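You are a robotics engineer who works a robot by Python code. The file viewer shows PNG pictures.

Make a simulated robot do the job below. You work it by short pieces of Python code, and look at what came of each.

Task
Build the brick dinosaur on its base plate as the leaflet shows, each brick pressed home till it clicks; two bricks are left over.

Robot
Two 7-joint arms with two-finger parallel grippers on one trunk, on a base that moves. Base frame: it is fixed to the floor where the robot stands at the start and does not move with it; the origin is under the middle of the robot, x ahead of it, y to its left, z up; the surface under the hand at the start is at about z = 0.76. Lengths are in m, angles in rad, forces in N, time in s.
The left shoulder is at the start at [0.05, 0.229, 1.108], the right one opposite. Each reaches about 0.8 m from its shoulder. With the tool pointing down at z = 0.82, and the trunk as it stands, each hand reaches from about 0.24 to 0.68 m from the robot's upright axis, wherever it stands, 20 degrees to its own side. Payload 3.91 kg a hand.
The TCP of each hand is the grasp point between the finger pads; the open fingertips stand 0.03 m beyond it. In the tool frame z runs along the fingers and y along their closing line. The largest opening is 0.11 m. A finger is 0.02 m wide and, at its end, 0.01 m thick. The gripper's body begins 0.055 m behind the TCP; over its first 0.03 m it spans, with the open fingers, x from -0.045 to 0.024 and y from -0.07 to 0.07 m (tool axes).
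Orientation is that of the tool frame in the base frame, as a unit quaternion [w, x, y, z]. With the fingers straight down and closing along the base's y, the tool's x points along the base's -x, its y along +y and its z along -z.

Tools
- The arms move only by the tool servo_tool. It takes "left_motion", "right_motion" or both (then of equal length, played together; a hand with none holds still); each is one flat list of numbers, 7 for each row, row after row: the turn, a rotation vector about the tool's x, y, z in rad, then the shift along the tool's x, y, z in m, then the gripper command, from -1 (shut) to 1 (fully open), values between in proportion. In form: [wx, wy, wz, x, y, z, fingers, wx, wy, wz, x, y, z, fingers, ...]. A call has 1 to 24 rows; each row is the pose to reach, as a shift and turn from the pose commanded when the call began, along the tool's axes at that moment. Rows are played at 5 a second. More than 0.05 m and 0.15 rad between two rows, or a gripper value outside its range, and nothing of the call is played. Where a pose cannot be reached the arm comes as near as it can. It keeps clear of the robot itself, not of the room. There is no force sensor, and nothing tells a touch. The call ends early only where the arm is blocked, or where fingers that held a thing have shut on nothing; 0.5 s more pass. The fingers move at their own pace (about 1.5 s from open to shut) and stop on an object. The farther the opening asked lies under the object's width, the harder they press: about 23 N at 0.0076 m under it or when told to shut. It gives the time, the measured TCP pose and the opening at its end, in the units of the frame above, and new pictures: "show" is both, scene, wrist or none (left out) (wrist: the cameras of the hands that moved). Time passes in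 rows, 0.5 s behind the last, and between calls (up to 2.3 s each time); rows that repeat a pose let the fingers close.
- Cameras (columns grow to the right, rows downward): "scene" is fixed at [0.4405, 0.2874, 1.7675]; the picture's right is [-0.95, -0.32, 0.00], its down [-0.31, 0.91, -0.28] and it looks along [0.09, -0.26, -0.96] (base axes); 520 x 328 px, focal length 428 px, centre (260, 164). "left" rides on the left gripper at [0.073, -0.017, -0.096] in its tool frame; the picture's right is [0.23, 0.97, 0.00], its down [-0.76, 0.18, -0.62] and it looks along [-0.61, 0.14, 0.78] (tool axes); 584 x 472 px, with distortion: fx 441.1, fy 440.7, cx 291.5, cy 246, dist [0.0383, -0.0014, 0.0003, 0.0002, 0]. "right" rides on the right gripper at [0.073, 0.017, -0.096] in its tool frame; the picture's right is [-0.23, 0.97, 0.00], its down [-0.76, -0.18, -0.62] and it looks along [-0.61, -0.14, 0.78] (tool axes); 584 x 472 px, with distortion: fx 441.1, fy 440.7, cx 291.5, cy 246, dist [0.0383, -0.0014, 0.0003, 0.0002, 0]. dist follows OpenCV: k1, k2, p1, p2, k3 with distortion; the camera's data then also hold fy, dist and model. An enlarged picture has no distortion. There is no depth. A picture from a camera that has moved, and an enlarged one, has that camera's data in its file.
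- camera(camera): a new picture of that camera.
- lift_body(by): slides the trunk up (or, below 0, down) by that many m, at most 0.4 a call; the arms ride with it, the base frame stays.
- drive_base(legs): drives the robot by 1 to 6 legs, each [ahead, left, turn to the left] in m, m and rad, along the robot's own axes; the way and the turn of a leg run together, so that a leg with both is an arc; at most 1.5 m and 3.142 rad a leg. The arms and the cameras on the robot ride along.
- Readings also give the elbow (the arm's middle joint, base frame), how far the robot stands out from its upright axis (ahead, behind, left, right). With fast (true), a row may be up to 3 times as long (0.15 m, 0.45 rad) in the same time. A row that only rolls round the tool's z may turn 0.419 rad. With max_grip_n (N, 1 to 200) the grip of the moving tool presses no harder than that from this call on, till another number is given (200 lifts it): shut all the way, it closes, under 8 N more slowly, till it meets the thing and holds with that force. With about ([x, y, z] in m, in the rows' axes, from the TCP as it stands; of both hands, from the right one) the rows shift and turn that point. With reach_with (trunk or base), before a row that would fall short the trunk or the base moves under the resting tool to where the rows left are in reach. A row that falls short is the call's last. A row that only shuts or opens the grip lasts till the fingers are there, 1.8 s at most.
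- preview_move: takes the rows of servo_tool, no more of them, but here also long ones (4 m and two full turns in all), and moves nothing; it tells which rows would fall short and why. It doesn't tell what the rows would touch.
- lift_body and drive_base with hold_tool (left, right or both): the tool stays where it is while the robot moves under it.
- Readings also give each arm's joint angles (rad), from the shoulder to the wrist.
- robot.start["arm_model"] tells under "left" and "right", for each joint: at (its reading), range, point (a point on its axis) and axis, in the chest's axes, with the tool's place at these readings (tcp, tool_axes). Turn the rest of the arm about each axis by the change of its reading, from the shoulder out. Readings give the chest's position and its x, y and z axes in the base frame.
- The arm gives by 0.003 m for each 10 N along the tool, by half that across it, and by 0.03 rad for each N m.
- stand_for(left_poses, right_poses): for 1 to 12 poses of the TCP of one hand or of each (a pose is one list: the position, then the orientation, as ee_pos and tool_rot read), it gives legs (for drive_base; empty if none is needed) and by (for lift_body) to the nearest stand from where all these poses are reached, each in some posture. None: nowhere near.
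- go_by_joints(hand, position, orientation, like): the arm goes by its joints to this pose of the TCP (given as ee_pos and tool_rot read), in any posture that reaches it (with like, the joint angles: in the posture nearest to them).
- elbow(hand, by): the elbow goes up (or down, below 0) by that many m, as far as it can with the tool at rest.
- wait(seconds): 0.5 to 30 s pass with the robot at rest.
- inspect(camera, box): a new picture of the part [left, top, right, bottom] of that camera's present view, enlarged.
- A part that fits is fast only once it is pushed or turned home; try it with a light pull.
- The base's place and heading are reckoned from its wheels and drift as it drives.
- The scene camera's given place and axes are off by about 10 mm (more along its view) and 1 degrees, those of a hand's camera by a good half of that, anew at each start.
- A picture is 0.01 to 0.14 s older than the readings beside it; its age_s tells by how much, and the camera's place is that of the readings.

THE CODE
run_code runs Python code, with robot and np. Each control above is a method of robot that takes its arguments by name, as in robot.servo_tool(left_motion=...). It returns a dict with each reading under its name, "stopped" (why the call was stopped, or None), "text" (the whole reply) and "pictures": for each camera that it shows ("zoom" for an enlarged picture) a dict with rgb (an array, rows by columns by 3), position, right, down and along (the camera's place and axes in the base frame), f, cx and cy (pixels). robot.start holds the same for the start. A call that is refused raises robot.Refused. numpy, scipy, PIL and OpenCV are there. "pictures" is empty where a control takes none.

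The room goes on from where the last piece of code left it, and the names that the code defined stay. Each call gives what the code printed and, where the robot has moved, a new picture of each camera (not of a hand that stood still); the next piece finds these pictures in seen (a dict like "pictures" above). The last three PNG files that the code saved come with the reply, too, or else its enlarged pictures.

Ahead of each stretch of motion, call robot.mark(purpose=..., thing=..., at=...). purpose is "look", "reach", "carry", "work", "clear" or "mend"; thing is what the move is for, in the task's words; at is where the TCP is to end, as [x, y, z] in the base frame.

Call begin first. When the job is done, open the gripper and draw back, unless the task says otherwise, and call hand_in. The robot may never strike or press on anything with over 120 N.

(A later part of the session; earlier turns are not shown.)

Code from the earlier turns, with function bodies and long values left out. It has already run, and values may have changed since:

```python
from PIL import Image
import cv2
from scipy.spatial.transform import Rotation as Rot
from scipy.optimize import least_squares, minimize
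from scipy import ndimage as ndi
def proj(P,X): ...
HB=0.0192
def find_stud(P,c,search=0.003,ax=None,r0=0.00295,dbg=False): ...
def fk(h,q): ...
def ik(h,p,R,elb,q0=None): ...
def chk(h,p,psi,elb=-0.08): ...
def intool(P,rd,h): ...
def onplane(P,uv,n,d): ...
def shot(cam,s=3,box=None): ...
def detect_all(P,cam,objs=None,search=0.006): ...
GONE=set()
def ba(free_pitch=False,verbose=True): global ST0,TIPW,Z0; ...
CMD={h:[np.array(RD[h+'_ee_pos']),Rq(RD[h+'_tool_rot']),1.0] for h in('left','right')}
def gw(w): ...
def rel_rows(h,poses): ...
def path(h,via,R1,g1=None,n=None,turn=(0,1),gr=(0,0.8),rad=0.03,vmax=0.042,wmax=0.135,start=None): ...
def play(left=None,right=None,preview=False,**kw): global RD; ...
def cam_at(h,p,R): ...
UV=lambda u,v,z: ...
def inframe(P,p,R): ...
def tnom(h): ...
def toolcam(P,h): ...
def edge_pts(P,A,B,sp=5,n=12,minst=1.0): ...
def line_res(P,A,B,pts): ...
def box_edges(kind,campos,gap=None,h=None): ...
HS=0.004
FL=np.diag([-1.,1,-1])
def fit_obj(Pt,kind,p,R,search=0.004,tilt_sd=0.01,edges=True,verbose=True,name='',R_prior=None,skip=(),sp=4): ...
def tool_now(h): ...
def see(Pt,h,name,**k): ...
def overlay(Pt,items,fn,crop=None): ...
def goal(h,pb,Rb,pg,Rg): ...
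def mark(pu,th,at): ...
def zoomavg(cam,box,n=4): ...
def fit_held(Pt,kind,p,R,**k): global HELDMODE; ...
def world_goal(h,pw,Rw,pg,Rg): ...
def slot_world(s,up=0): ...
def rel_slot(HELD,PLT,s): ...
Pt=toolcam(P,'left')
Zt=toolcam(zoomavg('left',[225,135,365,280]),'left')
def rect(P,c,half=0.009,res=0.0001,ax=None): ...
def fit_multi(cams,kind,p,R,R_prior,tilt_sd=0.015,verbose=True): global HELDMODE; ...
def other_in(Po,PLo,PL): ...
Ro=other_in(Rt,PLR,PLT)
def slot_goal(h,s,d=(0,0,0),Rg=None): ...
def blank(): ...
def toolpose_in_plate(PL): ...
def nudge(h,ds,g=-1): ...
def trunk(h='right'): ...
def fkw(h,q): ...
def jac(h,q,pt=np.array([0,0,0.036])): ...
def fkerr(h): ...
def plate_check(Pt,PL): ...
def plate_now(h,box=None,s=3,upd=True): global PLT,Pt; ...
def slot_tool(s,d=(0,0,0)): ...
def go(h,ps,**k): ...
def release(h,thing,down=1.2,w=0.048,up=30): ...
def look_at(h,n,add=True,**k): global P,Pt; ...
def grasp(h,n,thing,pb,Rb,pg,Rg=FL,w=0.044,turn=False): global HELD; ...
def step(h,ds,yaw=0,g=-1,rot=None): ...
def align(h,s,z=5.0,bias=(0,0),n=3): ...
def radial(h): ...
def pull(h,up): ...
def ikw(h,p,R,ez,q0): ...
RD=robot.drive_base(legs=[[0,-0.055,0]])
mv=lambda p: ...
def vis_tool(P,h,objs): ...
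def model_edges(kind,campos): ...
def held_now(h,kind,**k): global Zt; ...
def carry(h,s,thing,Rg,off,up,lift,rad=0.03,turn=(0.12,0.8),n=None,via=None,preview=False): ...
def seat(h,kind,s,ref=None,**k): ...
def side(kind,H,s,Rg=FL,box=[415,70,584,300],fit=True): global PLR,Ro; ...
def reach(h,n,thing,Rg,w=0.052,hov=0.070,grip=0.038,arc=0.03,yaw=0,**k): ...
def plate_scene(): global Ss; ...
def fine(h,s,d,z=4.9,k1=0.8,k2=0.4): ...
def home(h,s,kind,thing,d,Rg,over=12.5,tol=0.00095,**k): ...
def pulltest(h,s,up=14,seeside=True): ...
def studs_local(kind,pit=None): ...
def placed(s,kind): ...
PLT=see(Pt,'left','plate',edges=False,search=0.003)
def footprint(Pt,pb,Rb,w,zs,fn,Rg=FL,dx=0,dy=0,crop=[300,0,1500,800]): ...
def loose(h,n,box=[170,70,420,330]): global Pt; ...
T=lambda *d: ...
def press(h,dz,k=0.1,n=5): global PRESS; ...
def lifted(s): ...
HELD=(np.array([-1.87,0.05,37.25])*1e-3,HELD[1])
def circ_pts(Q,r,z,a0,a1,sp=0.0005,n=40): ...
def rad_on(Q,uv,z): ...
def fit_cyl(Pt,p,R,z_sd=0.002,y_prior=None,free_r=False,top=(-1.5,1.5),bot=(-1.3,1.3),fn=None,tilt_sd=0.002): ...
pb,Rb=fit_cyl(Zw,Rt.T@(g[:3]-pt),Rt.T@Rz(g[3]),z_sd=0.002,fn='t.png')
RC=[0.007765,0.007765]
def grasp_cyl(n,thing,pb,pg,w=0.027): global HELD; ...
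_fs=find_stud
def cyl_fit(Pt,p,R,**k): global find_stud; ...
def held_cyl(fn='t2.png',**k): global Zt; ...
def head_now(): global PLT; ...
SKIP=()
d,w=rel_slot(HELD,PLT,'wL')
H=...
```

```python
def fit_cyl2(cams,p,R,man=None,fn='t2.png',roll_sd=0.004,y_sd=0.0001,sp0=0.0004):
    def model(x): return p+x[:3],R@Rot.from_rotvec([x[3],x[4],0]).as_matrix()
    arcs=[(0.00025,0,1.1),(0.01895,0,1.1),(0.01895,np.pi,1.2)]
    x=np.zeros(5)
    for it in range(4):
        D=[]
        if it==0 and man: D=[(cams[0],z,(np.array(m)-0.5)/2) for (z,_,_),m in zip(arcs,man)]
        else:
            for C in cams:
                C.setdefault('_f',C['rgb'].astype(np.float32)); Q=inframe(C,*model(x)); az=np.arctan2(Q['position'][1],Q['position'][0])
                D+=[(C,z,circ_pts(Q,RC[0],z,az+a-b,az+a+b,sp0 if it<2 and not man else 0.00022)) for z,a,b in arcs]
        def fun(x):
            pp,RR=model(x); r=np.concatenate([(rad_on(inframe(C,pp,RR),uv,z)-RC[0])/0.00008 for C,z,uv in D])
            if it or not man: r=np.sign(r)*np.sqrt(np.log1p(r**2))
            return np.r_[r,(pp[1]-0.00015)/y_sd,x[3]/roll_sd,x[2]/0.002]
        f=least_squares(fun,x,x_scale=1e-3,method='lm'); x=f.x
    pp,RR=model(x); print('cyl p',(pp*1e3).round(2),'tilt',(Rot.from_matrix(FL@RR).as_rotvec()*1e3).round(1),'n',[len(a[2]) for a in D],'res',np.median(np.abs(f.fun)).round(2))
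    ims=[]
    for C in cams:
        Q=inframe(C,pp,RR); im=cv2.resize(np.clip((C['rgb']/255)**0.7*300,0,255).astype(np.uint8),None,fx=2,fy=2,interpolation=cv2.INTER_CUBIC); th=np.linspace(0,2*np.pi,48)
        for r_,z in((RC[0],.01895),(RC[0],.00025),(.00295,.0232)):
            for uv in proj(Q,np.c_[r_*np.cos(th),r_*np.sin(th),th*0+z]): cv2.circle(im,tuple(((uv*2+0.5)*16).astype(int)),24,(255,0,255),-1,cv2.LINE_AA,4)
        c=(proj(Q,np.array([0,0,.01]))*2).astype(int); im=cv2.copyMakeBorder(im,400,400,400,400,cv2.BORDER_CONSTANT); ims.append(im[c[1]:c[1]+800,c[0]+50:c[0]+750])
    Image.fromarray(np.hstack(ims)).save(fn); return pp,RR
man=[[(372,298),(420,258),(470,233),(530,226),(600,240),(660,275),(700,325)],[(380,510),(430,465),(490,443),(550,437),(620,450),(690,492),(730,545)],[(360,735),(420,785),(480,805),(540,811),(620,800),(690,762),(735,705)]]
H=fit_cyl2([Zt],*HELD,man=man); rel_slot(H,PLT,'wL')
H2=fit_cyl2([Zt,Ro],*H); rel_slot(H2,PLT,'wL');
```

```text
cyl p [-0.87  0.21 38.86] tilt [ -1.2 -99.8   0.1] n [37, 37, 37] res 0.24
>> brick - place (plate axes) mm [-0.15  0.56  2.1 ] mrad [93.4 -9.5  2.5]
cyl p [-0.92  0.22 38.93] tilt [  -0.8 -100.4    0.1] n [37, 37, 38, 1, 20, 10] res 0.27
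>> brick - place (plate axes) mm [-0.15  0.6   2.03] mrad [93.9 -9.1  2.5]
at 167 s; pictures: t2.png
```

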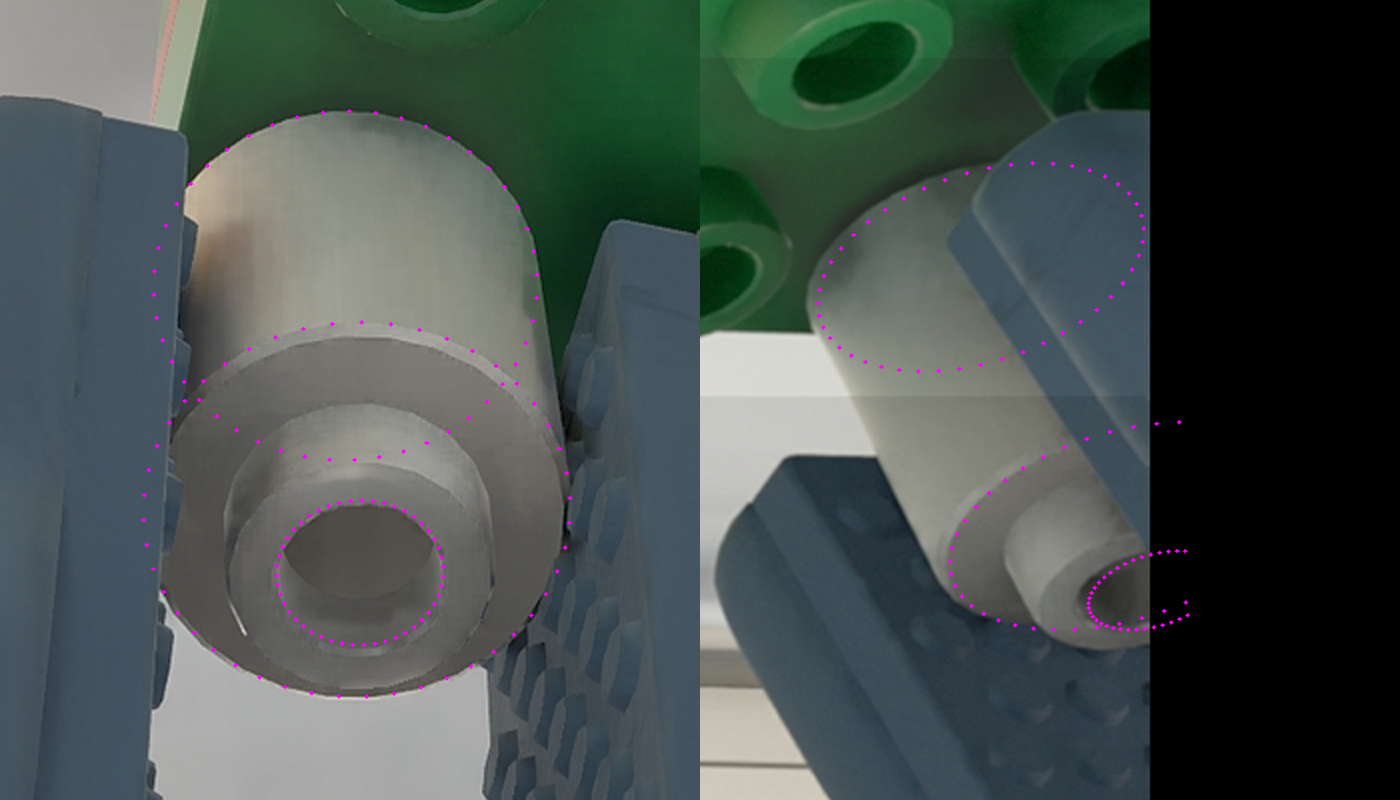

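```python
mark('mend','white round brick (first eye)',CMD['left'][0]+[0,0,.006])
go('left',step('left',[(0,1.0,0),(0,1.6,-.7),(0,1.8,-1.5)])); PRESS=PRESS+[0,0.9,-1.5]
def eye_now(s,H):
    global Zt
    head_now(); rel_slot(HELD,PLT,s); Zt=toolcam(zoomavg('left',[240,140,350,250],3),'left'); Zt['_f']=Zt['rgb']
    best=None; piv=np.array([0,0,0.0135]); th=np.linspace(-1,1,21); im=cv2.GaussianBlur(Zt['rgb'],(0,0),1.5); gm=np.sqrt(np.minimum(np.linalg.norm(np.stack(np.gradient(im,axis=(0,1)),-1).reshape(*im.shape[:2],-1),axis=2),10))
    for t in np.arange(-0.25,0.25,0.01):
        R=FL@Rot.from_rotvec([0,t,0]).as_matrix()
        for dx in np.arange(-0.0015,0.0015,0.0001):
            p=HELD[0]+FL@piv-R@piv+[dx,0,H[0][2]-HELD[0][2]]; Q=inframe(Zt,p,R); az=np.arctan2(Q['position'][1],Q['position'][0])
            X=np.vstack([np.c_[RC[0]*np.cos(az+a+th),RC[0]*np.sin(az+a+th),th*0+z] for z,a in((.00025,0),(.01895,0),(.01895,np.pi))]); uv=proj(Q,X)
            sc_=ndi.map_coordinates(gm,[uv[:,1],uv[:,0]],order=1).mean()
            if best is None or sc_>best[0]: best=(sc_,p,R)
    H=fit_cyl2([Zt],best[1],best[2],sp0=0.00025); rel_slot(H,PLT,s); side('cyl',H,s,fit=False); return H
H=eye_now('wL',H)
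```

```text
left t 167.3 rows 3 pos [0.5836, -0.0487, 0.9089] read-cmd mm [-0.1 -2.6  6.2] mrad [-13.   1.   4.] w 0.0144 q [1.62, 0.232, -1.648, 1.546, -1.52, 1.494, -0.264] chest z 1.1028
   joints-cmd (plate axes) mm [ 0.63 -2.73  5.26] mrad [-12.1  -2.2   4.2]
plate base studs 18 res px 0.3 1.55 edges [] p mm [  7.22 -39.4  146.97] rot mrad [-3.4  1.4  3.3] sd [0.02 0.01 0.04 0.21 0.22 0.17] r 3.014
   plate edges hit (-y,+y,near,far) [0, 25, 20, 6] world [ 0.619  -0.0693  0.7622] -17.46
 b32 studs 4 res px 0.46 0.59 edges [] p mm [ 8.06 16.12 56.87] rot mrad [-0.2 -0.  -0.9] sd [0.06 0.04 0.12 0.5  0.5  0.83] r 3.008
>> brick - place (plate axes) mm [ 0.06 -0.08  0.24] mrad [ 0.2  0.  -0.9]
>> brick - place (plate axes) mm [-0.15 -0.39 -1.65] mrad [-8.5 -6.3  0.9]
cyl p [-1.28  0.4  40.13] tilt [ -6.6 -32.2  -0.1] n [38, 36, 39] res 0.27
>> brick - place (plate axes) mm [-0.36  1.47 -2.4 ] mrad [ 23.3 -11.3   0.9]
resting hand (array([-140.7458, -186.5553,  218.5516]), array([  24.534 , -139.0583,  304.8374]))
at 167 s; pictures: scene, t2.png, t.png
```

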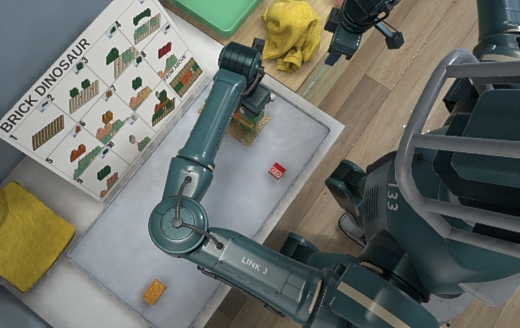

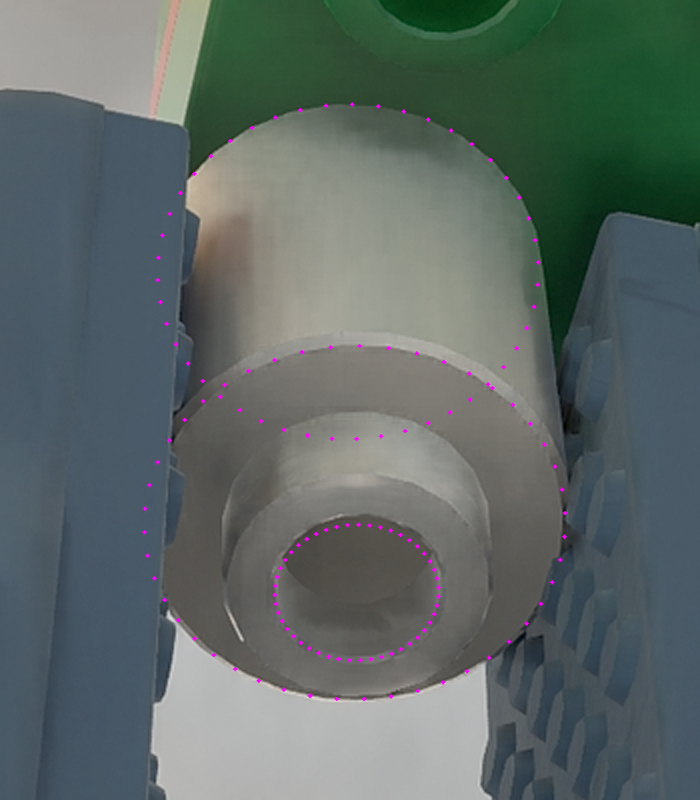

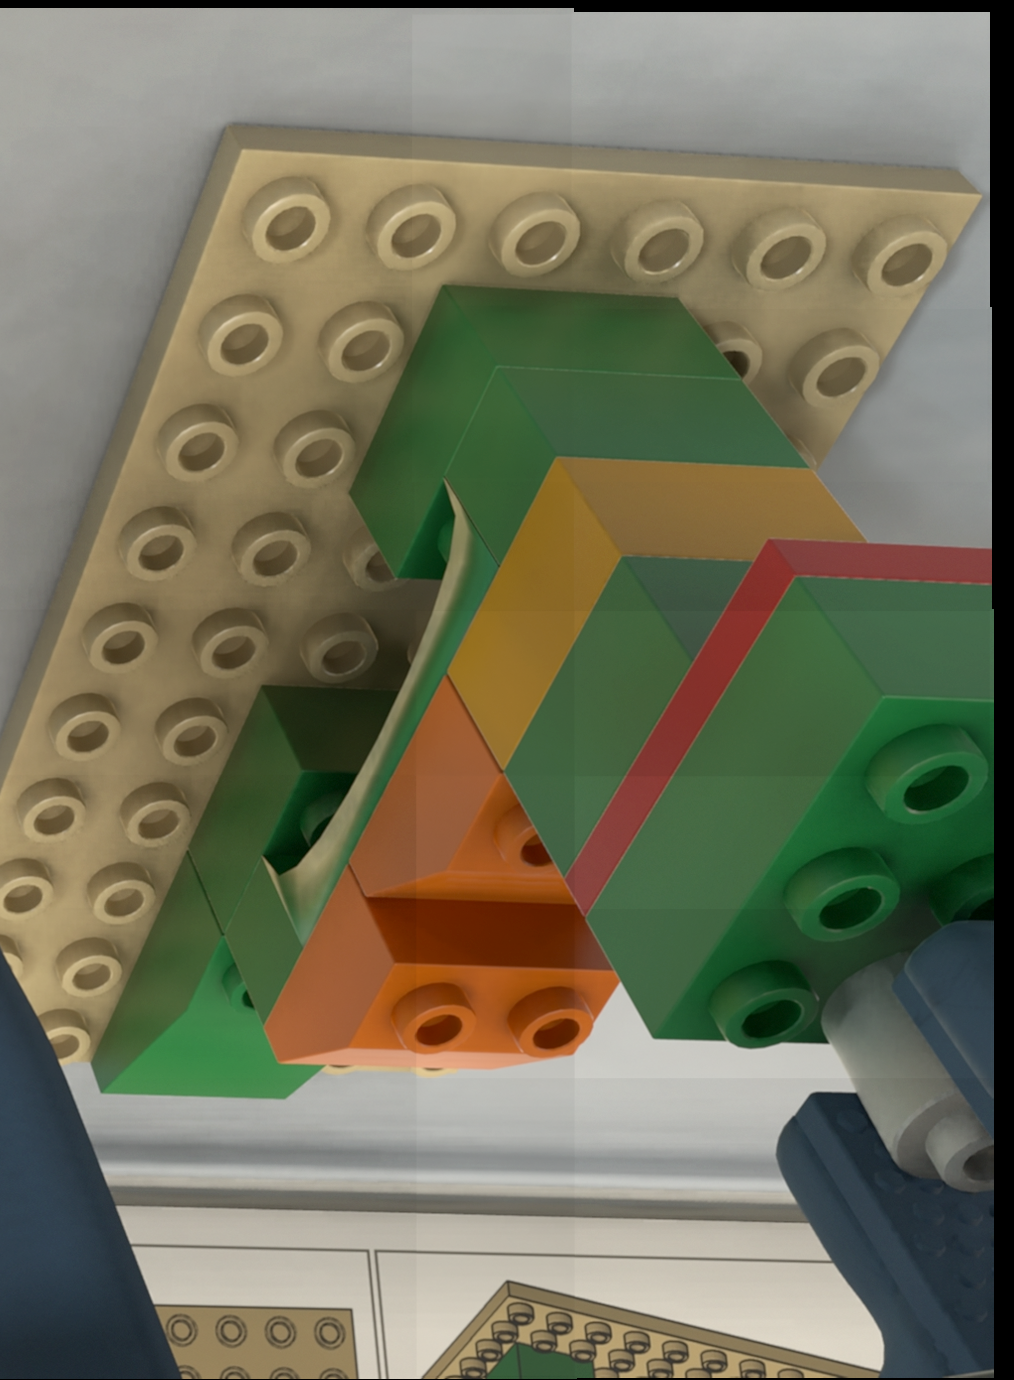

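```python
ARCS=[(0.007765,0.00025,0,1.15),(0.007765,0.01895,np.pi,1.25),(0.00296,0.0232,0,3.1)]
def fit_cyl3(cams,p,R,fn='t2.png',roll_sd=0.004,y_sd=0.0001,arcs=ARCS,tilt_sd=1.0,R_prior=FL):
    def model(x): return p+x[:3],R@Rot.from_rotvec([x[3],x[4],0]).as_matrix()
    x=np.zeros(5)
    for it in range(5):
        D=[]
        for C in cams:
            C.setdefault('_f',C['rgb'].astype(np.float32)); Q=inframe(C,*model(x)); az=np.arctan2(Q['position'][1],Q['position'][0])
            D+=[(C,r_,z,circ_pts(Q,r_,z,az+a-b,az+a+b,0.0006 if it<2 else 0.00025)) for r_,z,a,b in arcs]
        def fun(x):
            pp,RR=model(x); r=np.concatenate([(rad_on(inframe(C,pp,RR),uv,z)-r_)/(0.00008 if it else 0.0003) for C,r_,z,uv in D]); r=np.sign(r)*np.sqrt(np.log1p(r**2))
            return np.r_[r,(pp[1]-0.00017)/y_sd,Rot.from_matrix(R_prior.T@RR).as_rotvec()[:2]/[roll_sd,tilt_sd],x[2]/0.003]
        f=least_squares(fun,x,x_scale=1e-3,method='lm'); x=f.x
    pp,RR=model(x); print('cyl p',(pp*1e3).round(2),'tilt',(Rot.from_matrix(R_prior.T@RR).as_rotvec()*1e3).round(1),'n',[len(a[3]) for a in D],'res',np.median(np.abs(f.fun)).round(2))
    ims=[]
    for C in cams:
        Q=inframe(C,pp,RR); im=cv2.resize(np.clip((C['rgb']/255)**0.7*300,0,255).astype(np.uint8),None,fx=2,fy=2,interpolation=cv2.INTER_CUBIC); th=np.linspace(0,2*np.pi,48)
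        for r_,z in((RC[0],.01895),(RC[0],.00025),(.00295,.0232)):
            for uv in proj(Q,np.c_[r_*np.cos(th),r_*np.sin(th),th*0+z]): cv2.circle(im,tuple(((uv*2+0.5)*16).astype(int)),24,(255,0,255),-1,cv2.LINE_AA,4)
        c=(proj(Q,np.array([0,0,.01]))*2).astype(int); im=cv2.copyMakeBorder(im,400,400,400,400,cv2.BORDER_CONSTANT); ims.append(im[c[1]:c[1]+800,c[0]+50:c[0]+750])
    if fn: Image.fromarray(np.hstack(ims)).save(fn)
    return pp,RR
H=fit_cyl3([Zt],H[0]+[0.0012,-0.0002,-0.0022],FL@Rot.from_rotvec([0,-.05,0]).as_matrix()); rel_slot(H,PLT,'wL')
H2=fit_cyl3([Zt,Ro],*H); rel_slot(H2,PLT,'wL');
```

```text
cyl p [-0.74  0.28 38.93] tilt [ -2.7 -58.   -0.1] n [37, 37, 36] res 0.34
>> brick - place (plate axes) mm [-0.24  0.95 -1.2 ] mrad [49.  -7.4  1. ]
cyl p [-0.57  0.25 38.6 ] tilt [ -1.1 -61.4  -0. ] n [37, 37, 36, 2, 2, 5] res 0.4
>> brick - place (plate axes) mm [-0.21  0.78 -0.86] mrad [52.5 -5.8  1. ]
at 167 s; pictures: t2.png
```

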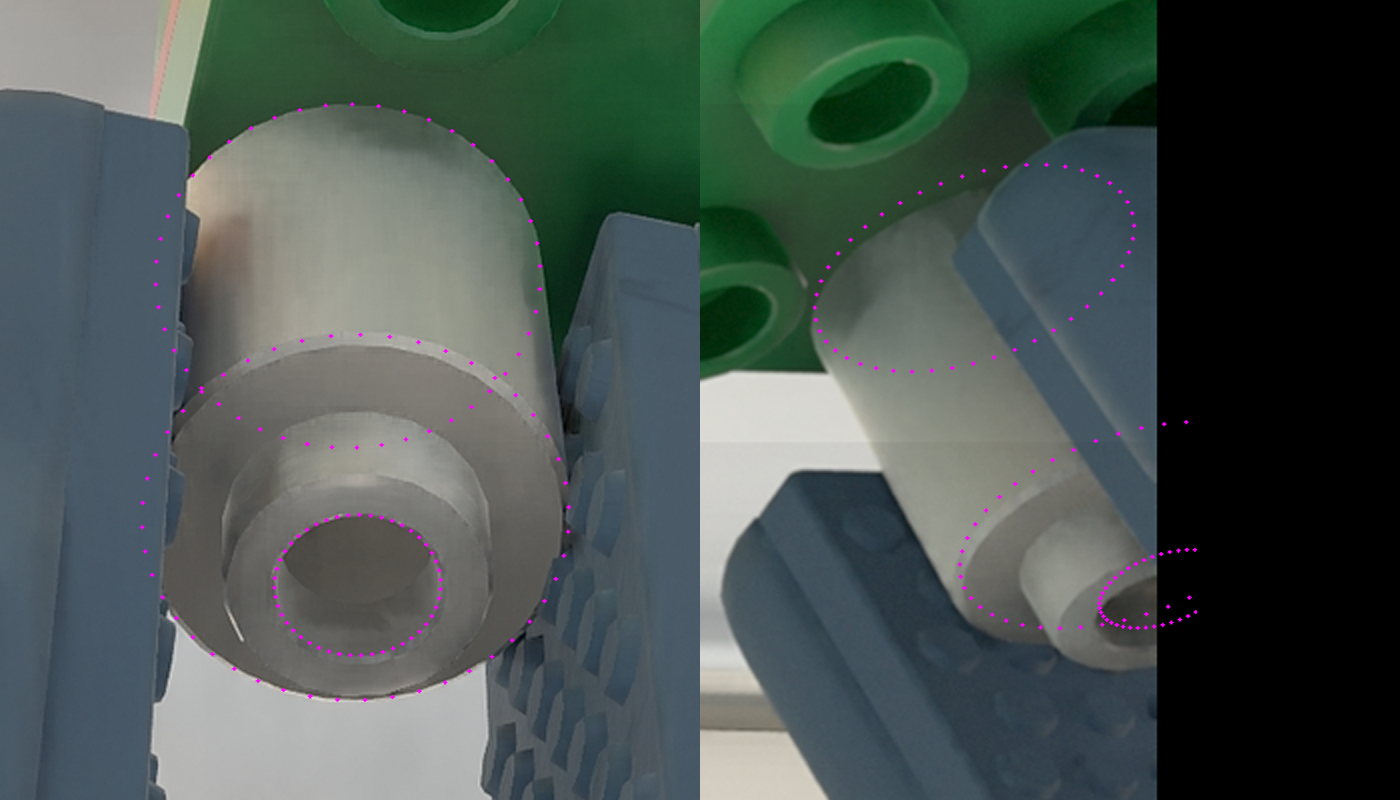

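```python
import inspect as _ins
head_now()
Zt=toolcam(zoomavg('left',[225,130,365,270],4),'left')
Image.fromarray(np.clip((Zt['rgb']/255)**0.8*290,0,255).astype(np.uint8)).save('a.png')
side('cyl',HELD,'wL',fit=False)
print(RD['left_ee_pos'],RD['left_width'],CMD['left'][0])
print(slot_tool('wL'))
```

```text
plate base studs 18 res px 0.29 1.55 edges [] p mm [  7.22 -39.4  146.98] rot mrad [-3.5  1.4  3.3] sd [0.02 0.01 0.04 0.21 0.22 0.17] r 3.014
   plate edges hit (-y,+y,near,far) [0, 25, 20, 6] world [ 0.619  -0.0693  0.7622] -17.46
 b32 studs 4 res px 0.45 0.59 edges [] p mm [ 8.05 16.13 56.89] rot mrad [-0.2 -0.  -1. ] sd [0.06 0.04 0.12 0.5  0.5  0.83] r 3.008
>> brick - place (plate axes) mm [ 0.05 -0.07  0.23] mrad [ 0.2  0.  -1. ]
resting hand (array([-140.7525, -186.5594,  218.5569]), array([  24.5309, -139.0694,  304.8315]))
[0.5836, -0.0487, 0.9089] 0.0144 [ 0.5837 -0.0461  0.9027]
(array([0.0002, 0.    , 0.0378]), array([[-1.    , -0.0009,  0.0089],
       [-0.0009,  1.    , -0.0047],
       [-0.0089, -0.0047, -0.9999]]))
at 167 s; pictures: a.png, t.png
```

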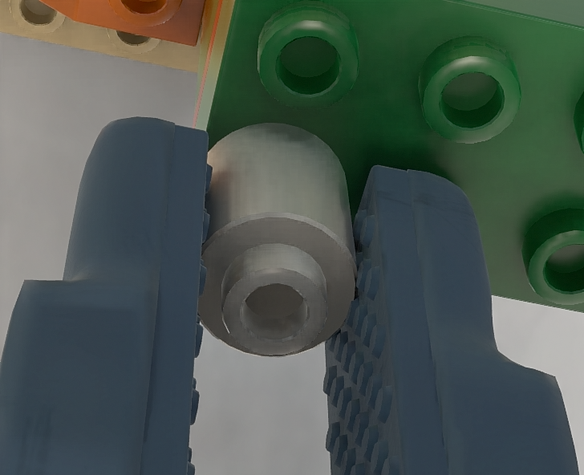

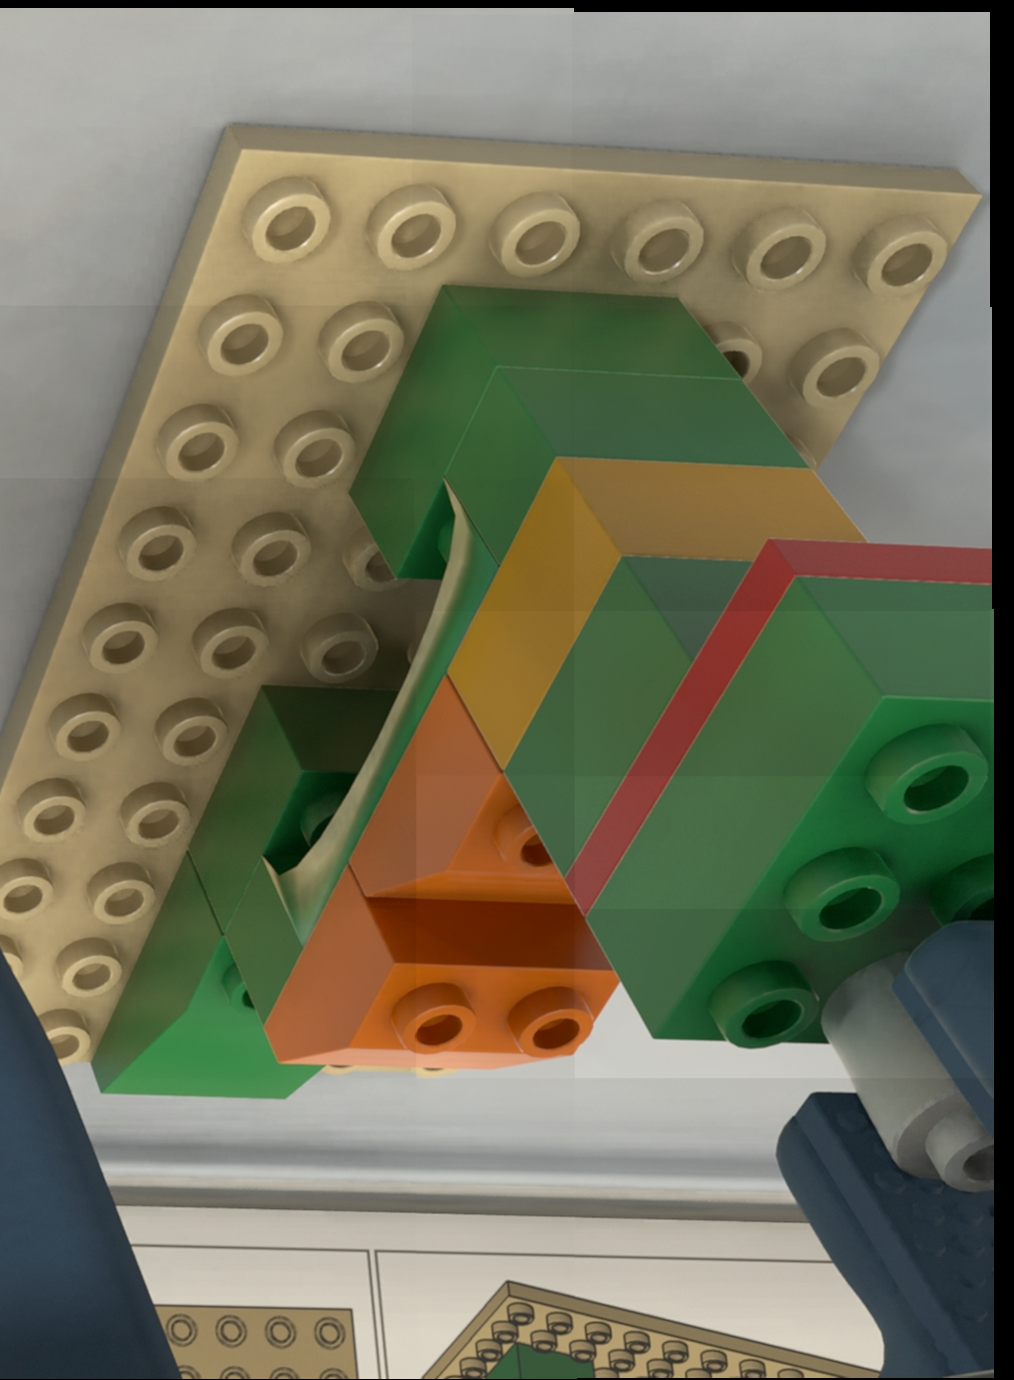

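```python
def cyl_over(cams,items,fn='t2.png',half=380):
    ims=[]
    for C in cams:
        im=cv2.resize(np.clip((C['rgb']/255)**0.7*300,0,255).astype(np.uint8),None,fx=2,fy=2,interpolation=cv2.INTER_CUBIC); th=np.linspace(0,2*np.pi,48)
        for (pp,RR),col in zip(items,[(255,0,255),(0,255,255),(255,255,0)]):
            Q=inframe(C,pp,RR)
            for r_,z in((RC[0],.01895),(RC[0],.00025),(.00295,.0232)):
                for uv in proj(Q,np.c_[r_*np.cos(th),r_*np.sin(th),th*0+z]): cv2.circle(im,tuple(((uv*2+0.5)*16).astype(int)),24,col,-1,cv2.LINE_AA,4)
        c=(proj(inframe(C,*items[0]),np.array([0,0,.01]))*2).astype(int); im=cv2.copyMakeBorder(im,half,half,half,half,cv2.BORDER_CONSTANT); ims.append(im[c[1]:c[1]+2*half,c[0]:c[0]+2*half])
    Image.fromarray(np.hstack(ims)).save(fn)
Zt=toolcam(zoomavg('left',[240,140,350,250],4),'left')
cyl_over([Zt,Ro],[slot_tool('wL')])
print(RC)
```

```text
[0.007765, 0.007765]
at 167 s; pictures: t2.png
```

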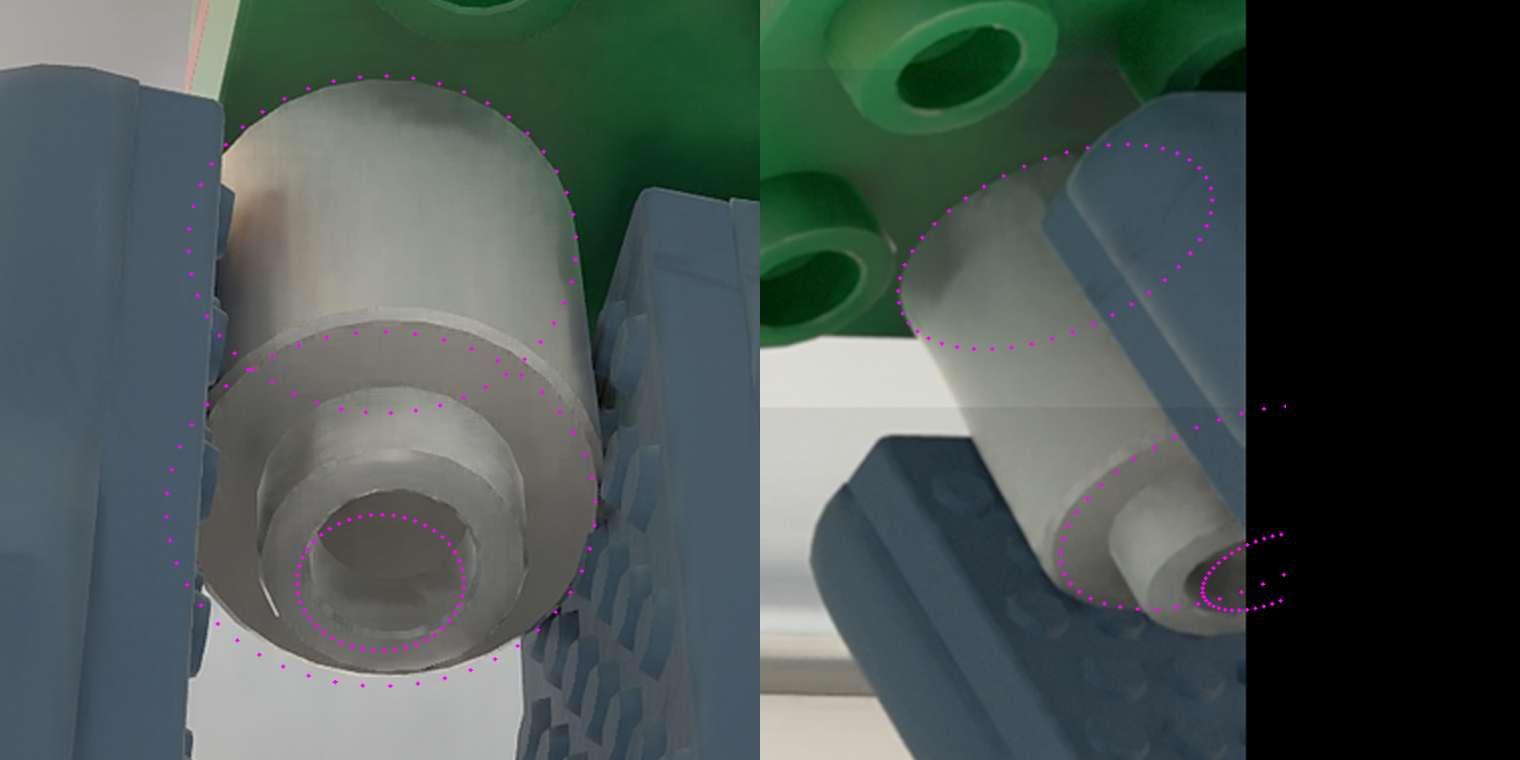

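```python
ps=step('left',[(0,0.6,-0.1),(0,1.1,-0.2)])
mark('work','first white round brick (eye)',np.array(RD['left_ee_pos']))
go('left',ps); PRESS=PRESS+np.array([0,1.1,-0.2])
head_now(); rel_slot(HELD,PLT,'wL'); print(slot_tool('wL')[0])
Zt=toolcam(zoomavg('left',[240,140,350,250],4),'left'); side('cyl',HELD,'wL',fit=False)
cyl_over([Zt,Ro],[slot_tool('wL')])
import os; os.remove('t.png')
```

```text
left t 167.9 rows 2 pos [0.5821, -0.0493, 0.9091] read-cmd mm [-1.9 -4.2  6.6] mrad [-14.  -1.   7.] w 0.0144 q [1.62, 0.237, -1.648, 1.552, -1.522, 1.492, -0.264] chest z 1.1028
   joints-cmd (plate axes) mm [ 0.45 -2.68  5.42] mrad [-13.5  -4.2   3.1]
plate base studs 19 res px 0.41 1.87 edges [] p mm [  7.5  -39.34 146.91] rot mrad [-6.6  0.5  6.3] sd [0.02 0.01 0.04 0.2  0.21 0.17] r 3.01
   plate edges hit (-y,+y,near,far) [0, 25, 19, 6] world [ 0.6175 -0.0702  0.7625] -17.28
 b32 studs 4 res px 0.47 0.62 edges [] p mm [ 8.1  16.15 56.91] rot mrad [-0.2 -0.  -1.1] sd [0.06 0.04 0.12 0.5  0.5  0.83] r 3.01
>> brick - place (plate axes) mm [ 0.02 -0.    0.09] mrad [ 0.2  0.  -1.1]
>> brick - place (plate axes) mm [-0.13 -0.37 -1.62] mrad [-6.5 -7.1  0.7]
[0.0002 0.     0.0378]
resting hand (array([-140.4024, -187.7715,  217.4546]), array([  29.7765, -140.0165,  305.5758]))
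at 168 s; pictures: scene, t2.png
```

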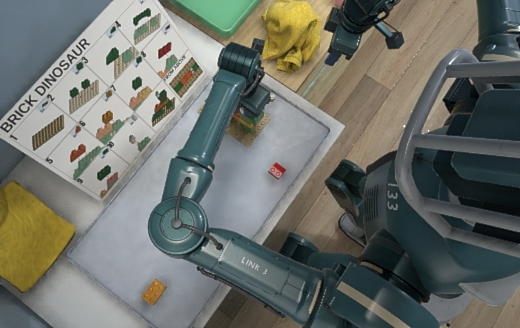

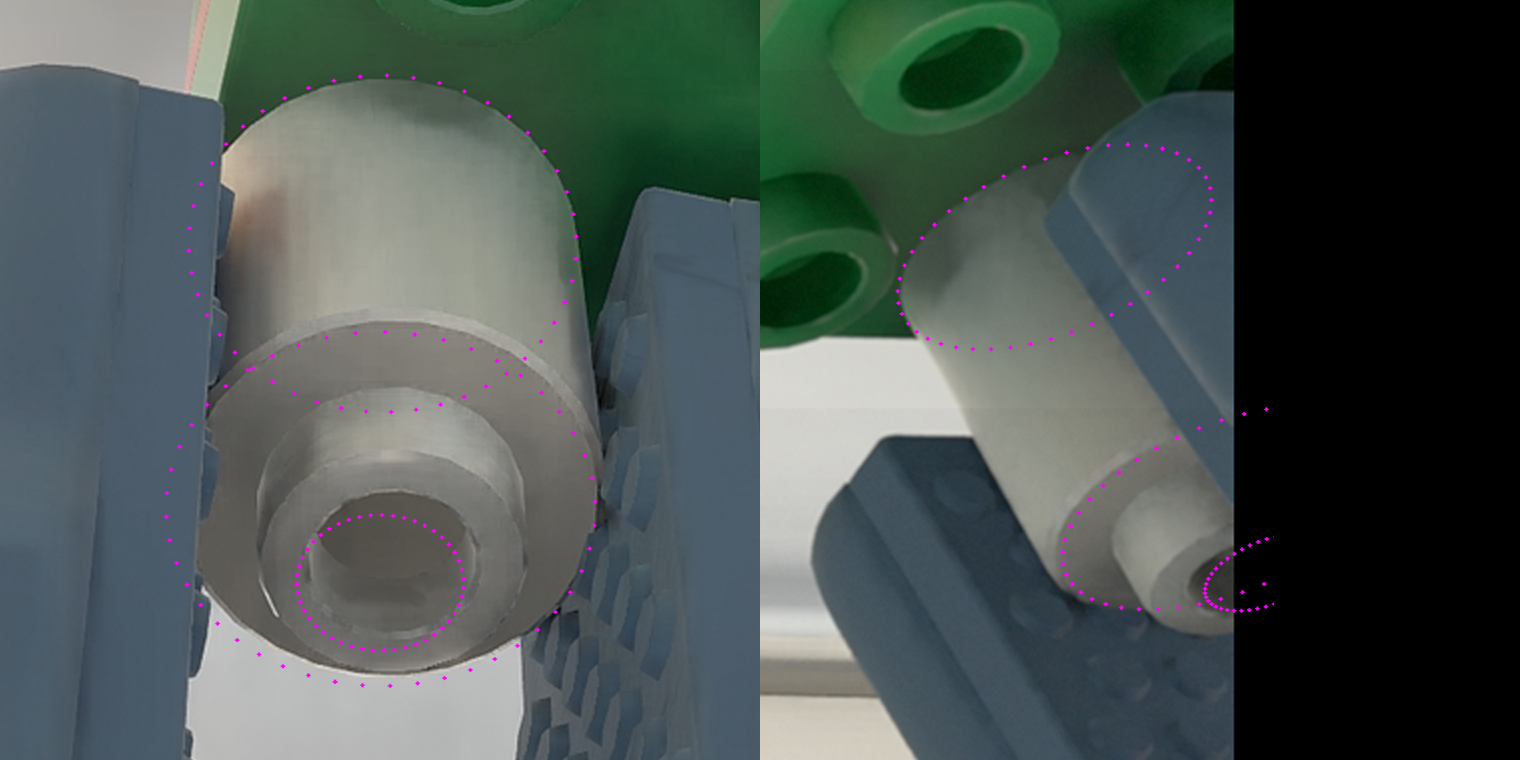

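```python
mark('work','first white round brick (eye)',np.array(RD['left_ee_pos'])+[0,0,0.001])
pull('left',6.8)
head_now(); rel_slot(HELD,PLT,'wL'); print(slot_tool('wL')[0])
Zt=toolcam(zoomavg('left',[240,140,350,250],4),'left'); side('cyl',HELD,'wL',fit=False)
cyl_over([Zt,Ro],[slot_tool('wL')])
```

```text
left t 168.8 rows 3 pos [0.5844, -0.0489, 0.9095] read-cmd mm [ 0.6 -1.4  0.2] mrad [-2. -1.  7.] w 0.0144 q [1.623, 0.23, -1.649, 1.541, -1.517, 1.504, -0.267] chest z 1.1041
   joints-cmd (plate axes) mm [0.55 0.08 0.9 ] mrad [-2.3  0.4  4.4]
plate base studs 19 res px 0.34 2.07 edges [] p mm [  8.77 -39.77 146.85] rot mrad [-4.7 -0.4  2.3] sd [0.01 0.01 0.03 0.2  0.2  0.16] r 3.007
   plate edges hit (-y,+y,near,far) [0, 24, 19, 6] world [ 0.62   -0.0693  0.7627] -17.51
 b32 studs 4 res px 0.19 0.28 edges [] p mm [ 8.1  16.17 57.34] rot mrad [ 0.  -0.  -0.2] sd [0.06 0.04 0.11 0.5  0.5  0.8 ] r 2.997
>> brick - place (plate axes) mm [-0.04  0.1  -0.16] mrad [-0.   0.  -0.2]
>> brick - place (plate axes) mm [-0.09 -0.46 -1.26] mrad [ 4.  -2.8  4.7]
[0.0001 0.0001 0.0381]
resting hand (array([-140.4689, -189.4896,  217.0181]), array([  29.6534, -139.7943,  307.7984]))
at 169 s; pictures: scene, t.png, t2.png
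```

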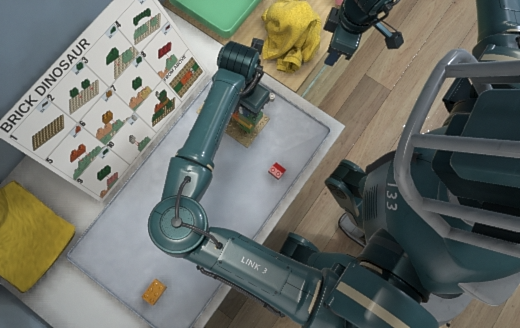

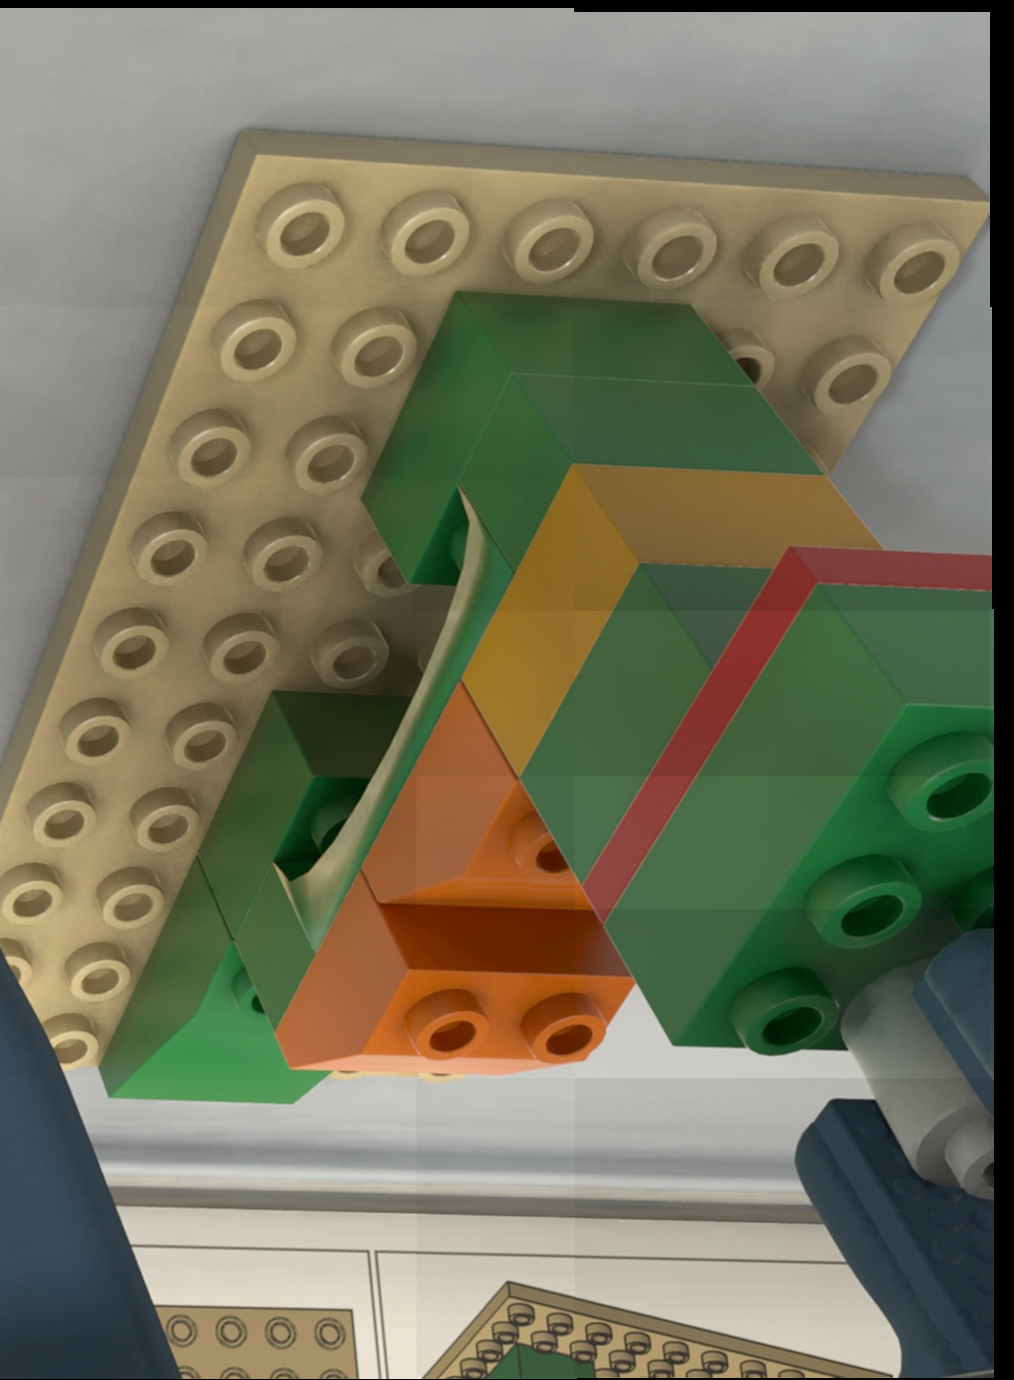

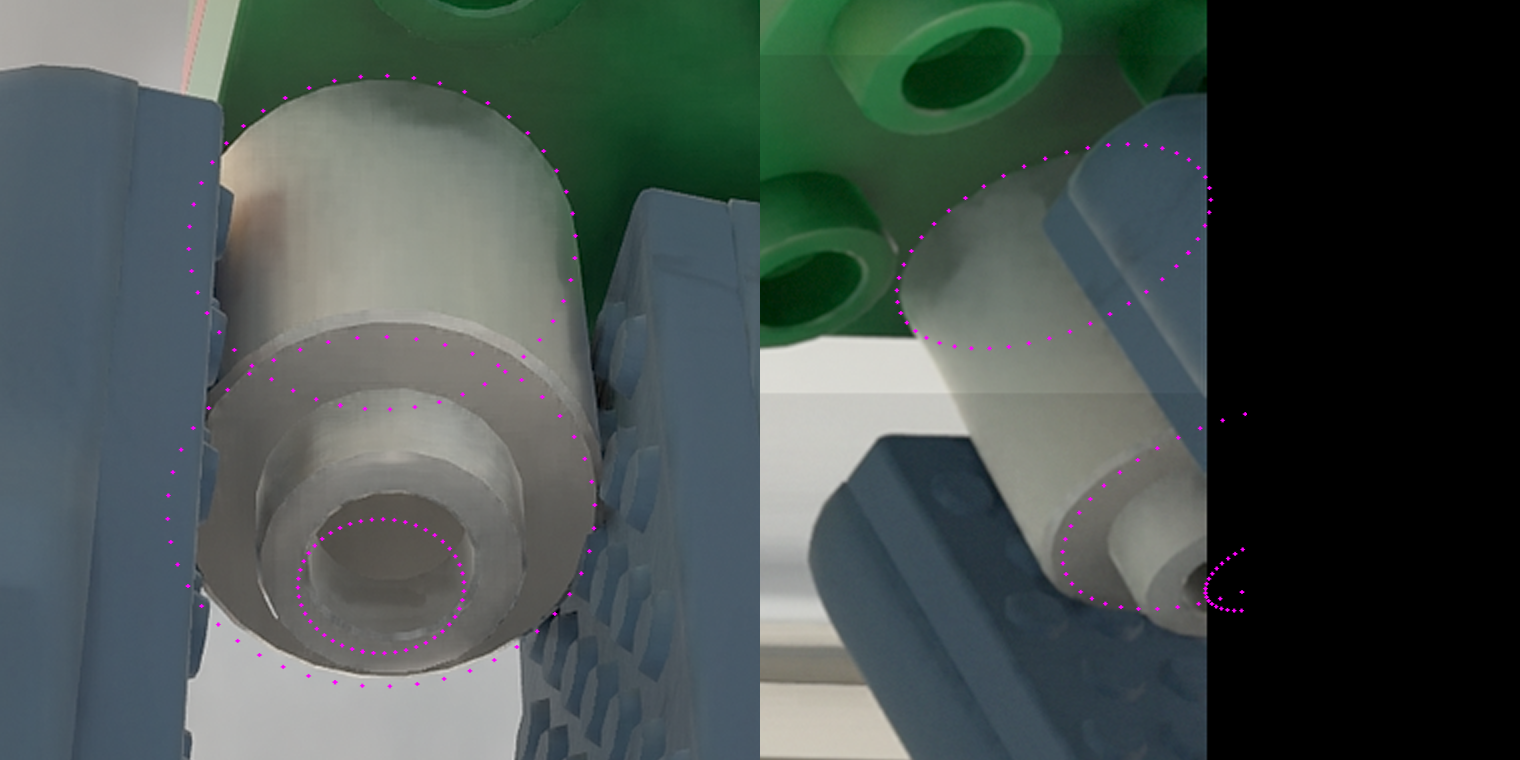

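```python
mark('work','first white round brick (eye)',np.array(RD['left_ee_pos'])+[0,0,0.002])
go('left',step('left',[(0,0,1.3),(0,0,2.3)]))
head_now(); rel_slot(HELD,PLT,'wL'); print(slot_tool('wL')[0])
Zt=toolcam(zoomavg('left',[240,140,350,250],4),'left'); side('cyl',HELD,'wL',fit=False)
cyl_over([Zt,Ro],[slot_tool('wL')]); os.remove('t.png')
```

```text
left t 169.3 rows 2 pos [0.5852, -0.0483, 0.9119] read-cmd mm [ 1.4 -0.8  0.3] mrad [0. 0. 4.] w 0.0144 q [1.627, 0.23, -1.648, 1.541, -1.515, 1.506, -0.267] chest z 1.1042
   joints-cmd (plate axes) mm [0.88 0.14 0.64] mrad [-1.9 -1.4  4.5]
plate base studs 19 res px 0.48 2.0 edges [] p mm [  8.61 -38.28 147.39] rot mrad [-3.  14.7  2. ] sd [0.02 0.01 0.04 0.21 0.2  0.17] r 3.01
   plate edges hit (-y,+y,near,far) [0, 24, 18, 6] world [ 0.6191 -0.068   0.7645] -17.54
 b32 studs 4 res px 0.49 0.62 edges [] p mm [ 8.23 16.38 56.88] rot mrad [-0.2 -0.  -1.2] sd [0.06 0.04 0.12 0.5  0.5  0.84] r 3.015
>> brick - place (plate axes) mm [ 0.02 -0.01  0.09] mrad [ 0.2  0.  -1.2]
>> brick - place (plate axes) mm [-0.08 -0.39 -1.43] mrad [  3.4 -16.3   2.2]
[0.0002 0.0001 0.038 ]
resting hand (array([-142.181 , -189.1018,  215.1112]), array([  26.538 , -150.0077,  306.1849]))
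at 169 s; pictures: scene, t2.png
```

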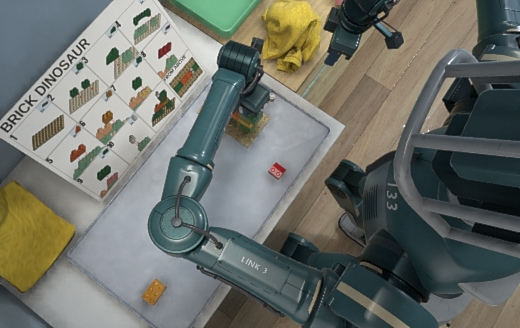

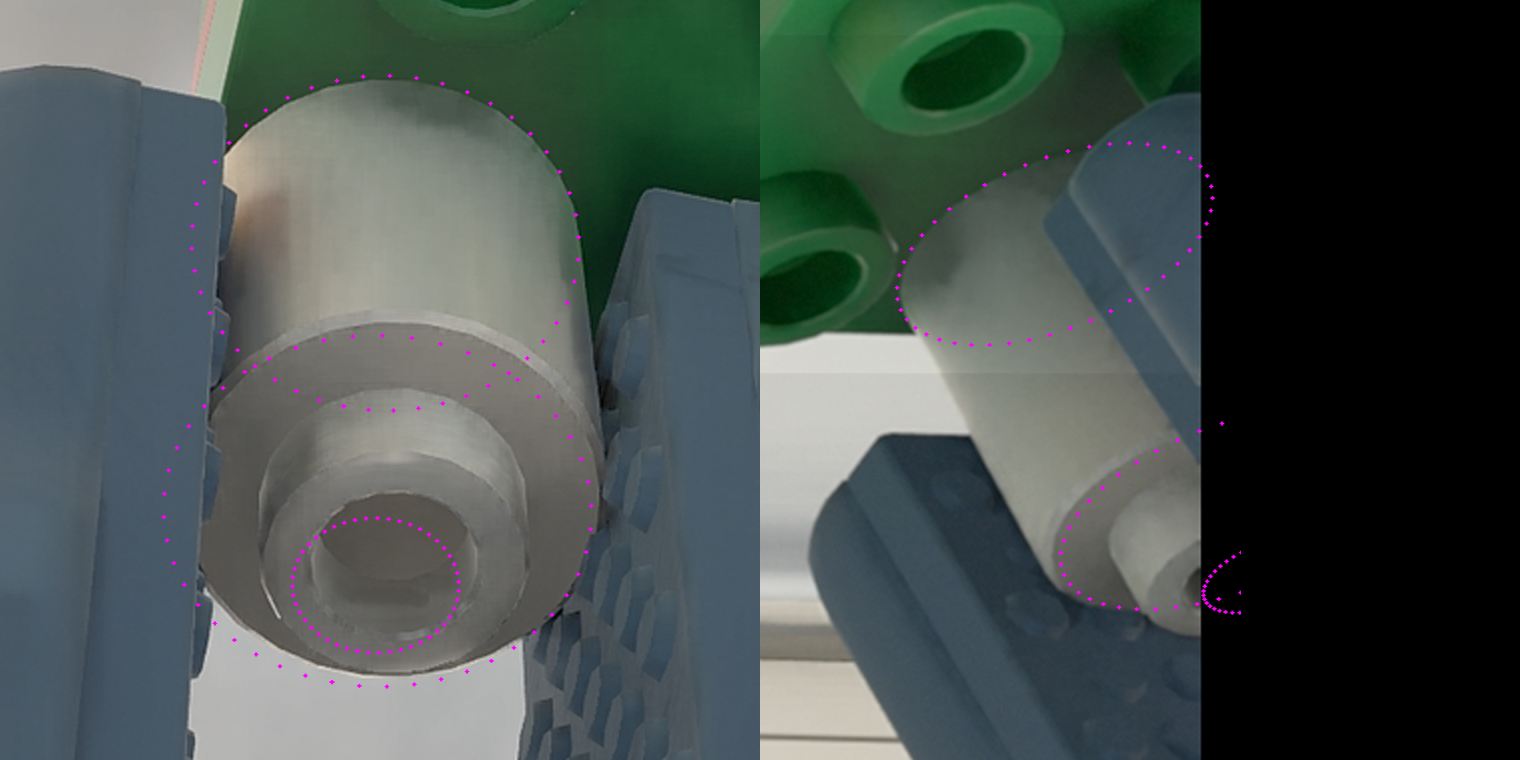

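```python
ps=nudge('left',[(0,0,-2.4)])+nudge('left',[(0,0,-2.4)],gw(0.034))
mark('clear','first white round brick (eye)',ps[-1][0]); go('left',ps)
head_now(); print(slot_tool('wL')[0])
Zt=toolcam(zoomavg('left',[240,140,350,250],4),'left'); side('cyl',HELD,'wL',fit=False)
cyl_over([Zt,Ro],[slot_tool('wL')]); os.remove('t.png')
```

```text
left t 170.0 rows 2 pos [0.585, -0.0472, 0.9104] read-cmd mm [1.2 0.3 1.2] mrad [ 1. -2. -3.] w 0.0338 q [1.625, 0.23, -1.648, 1.541, -1.517, 1.506, -0.276] chest z 1.1043
   joints-cmd (plate axes) mm [0.9  0.24 2.33] mrad [-1.3 -1.3 -4.6]
plate base studs 19 res px 0.36 1.98 edges [] p mm [  8.3  -40.28 148.29] rot mrad [-3.1  0.6  0.2] sd [0.01 0.01 0.04 0.2  0.2  0.17] r 3.001
   plate edges hit (-y,+y,near,far) [0, 25, 19, 6] world [ 0.6211 -0.0673  0.7621] -17.64
 b32 studs 4 res px 0.27 0.37 edges [] p mm [ 8.   15.56 58.64] rot mrad [-0.1  0.1 -2.2] sd [0.06 0.03 0.11 0.49 0.5  0.95] r 2.97
>> brick - place (plate axes) mm [ 0.    0.05 -0.05] mrad [ 0.1 -0.1 -2.2]
[-0.0001 -0.0005  0.0395]
resting hand (array([-141.1034, -189.9772,  217.013 ]), array([  30.4886, -139.8034,  309.0273]))
at 170 s; pictures: scene, left, t2.png
```

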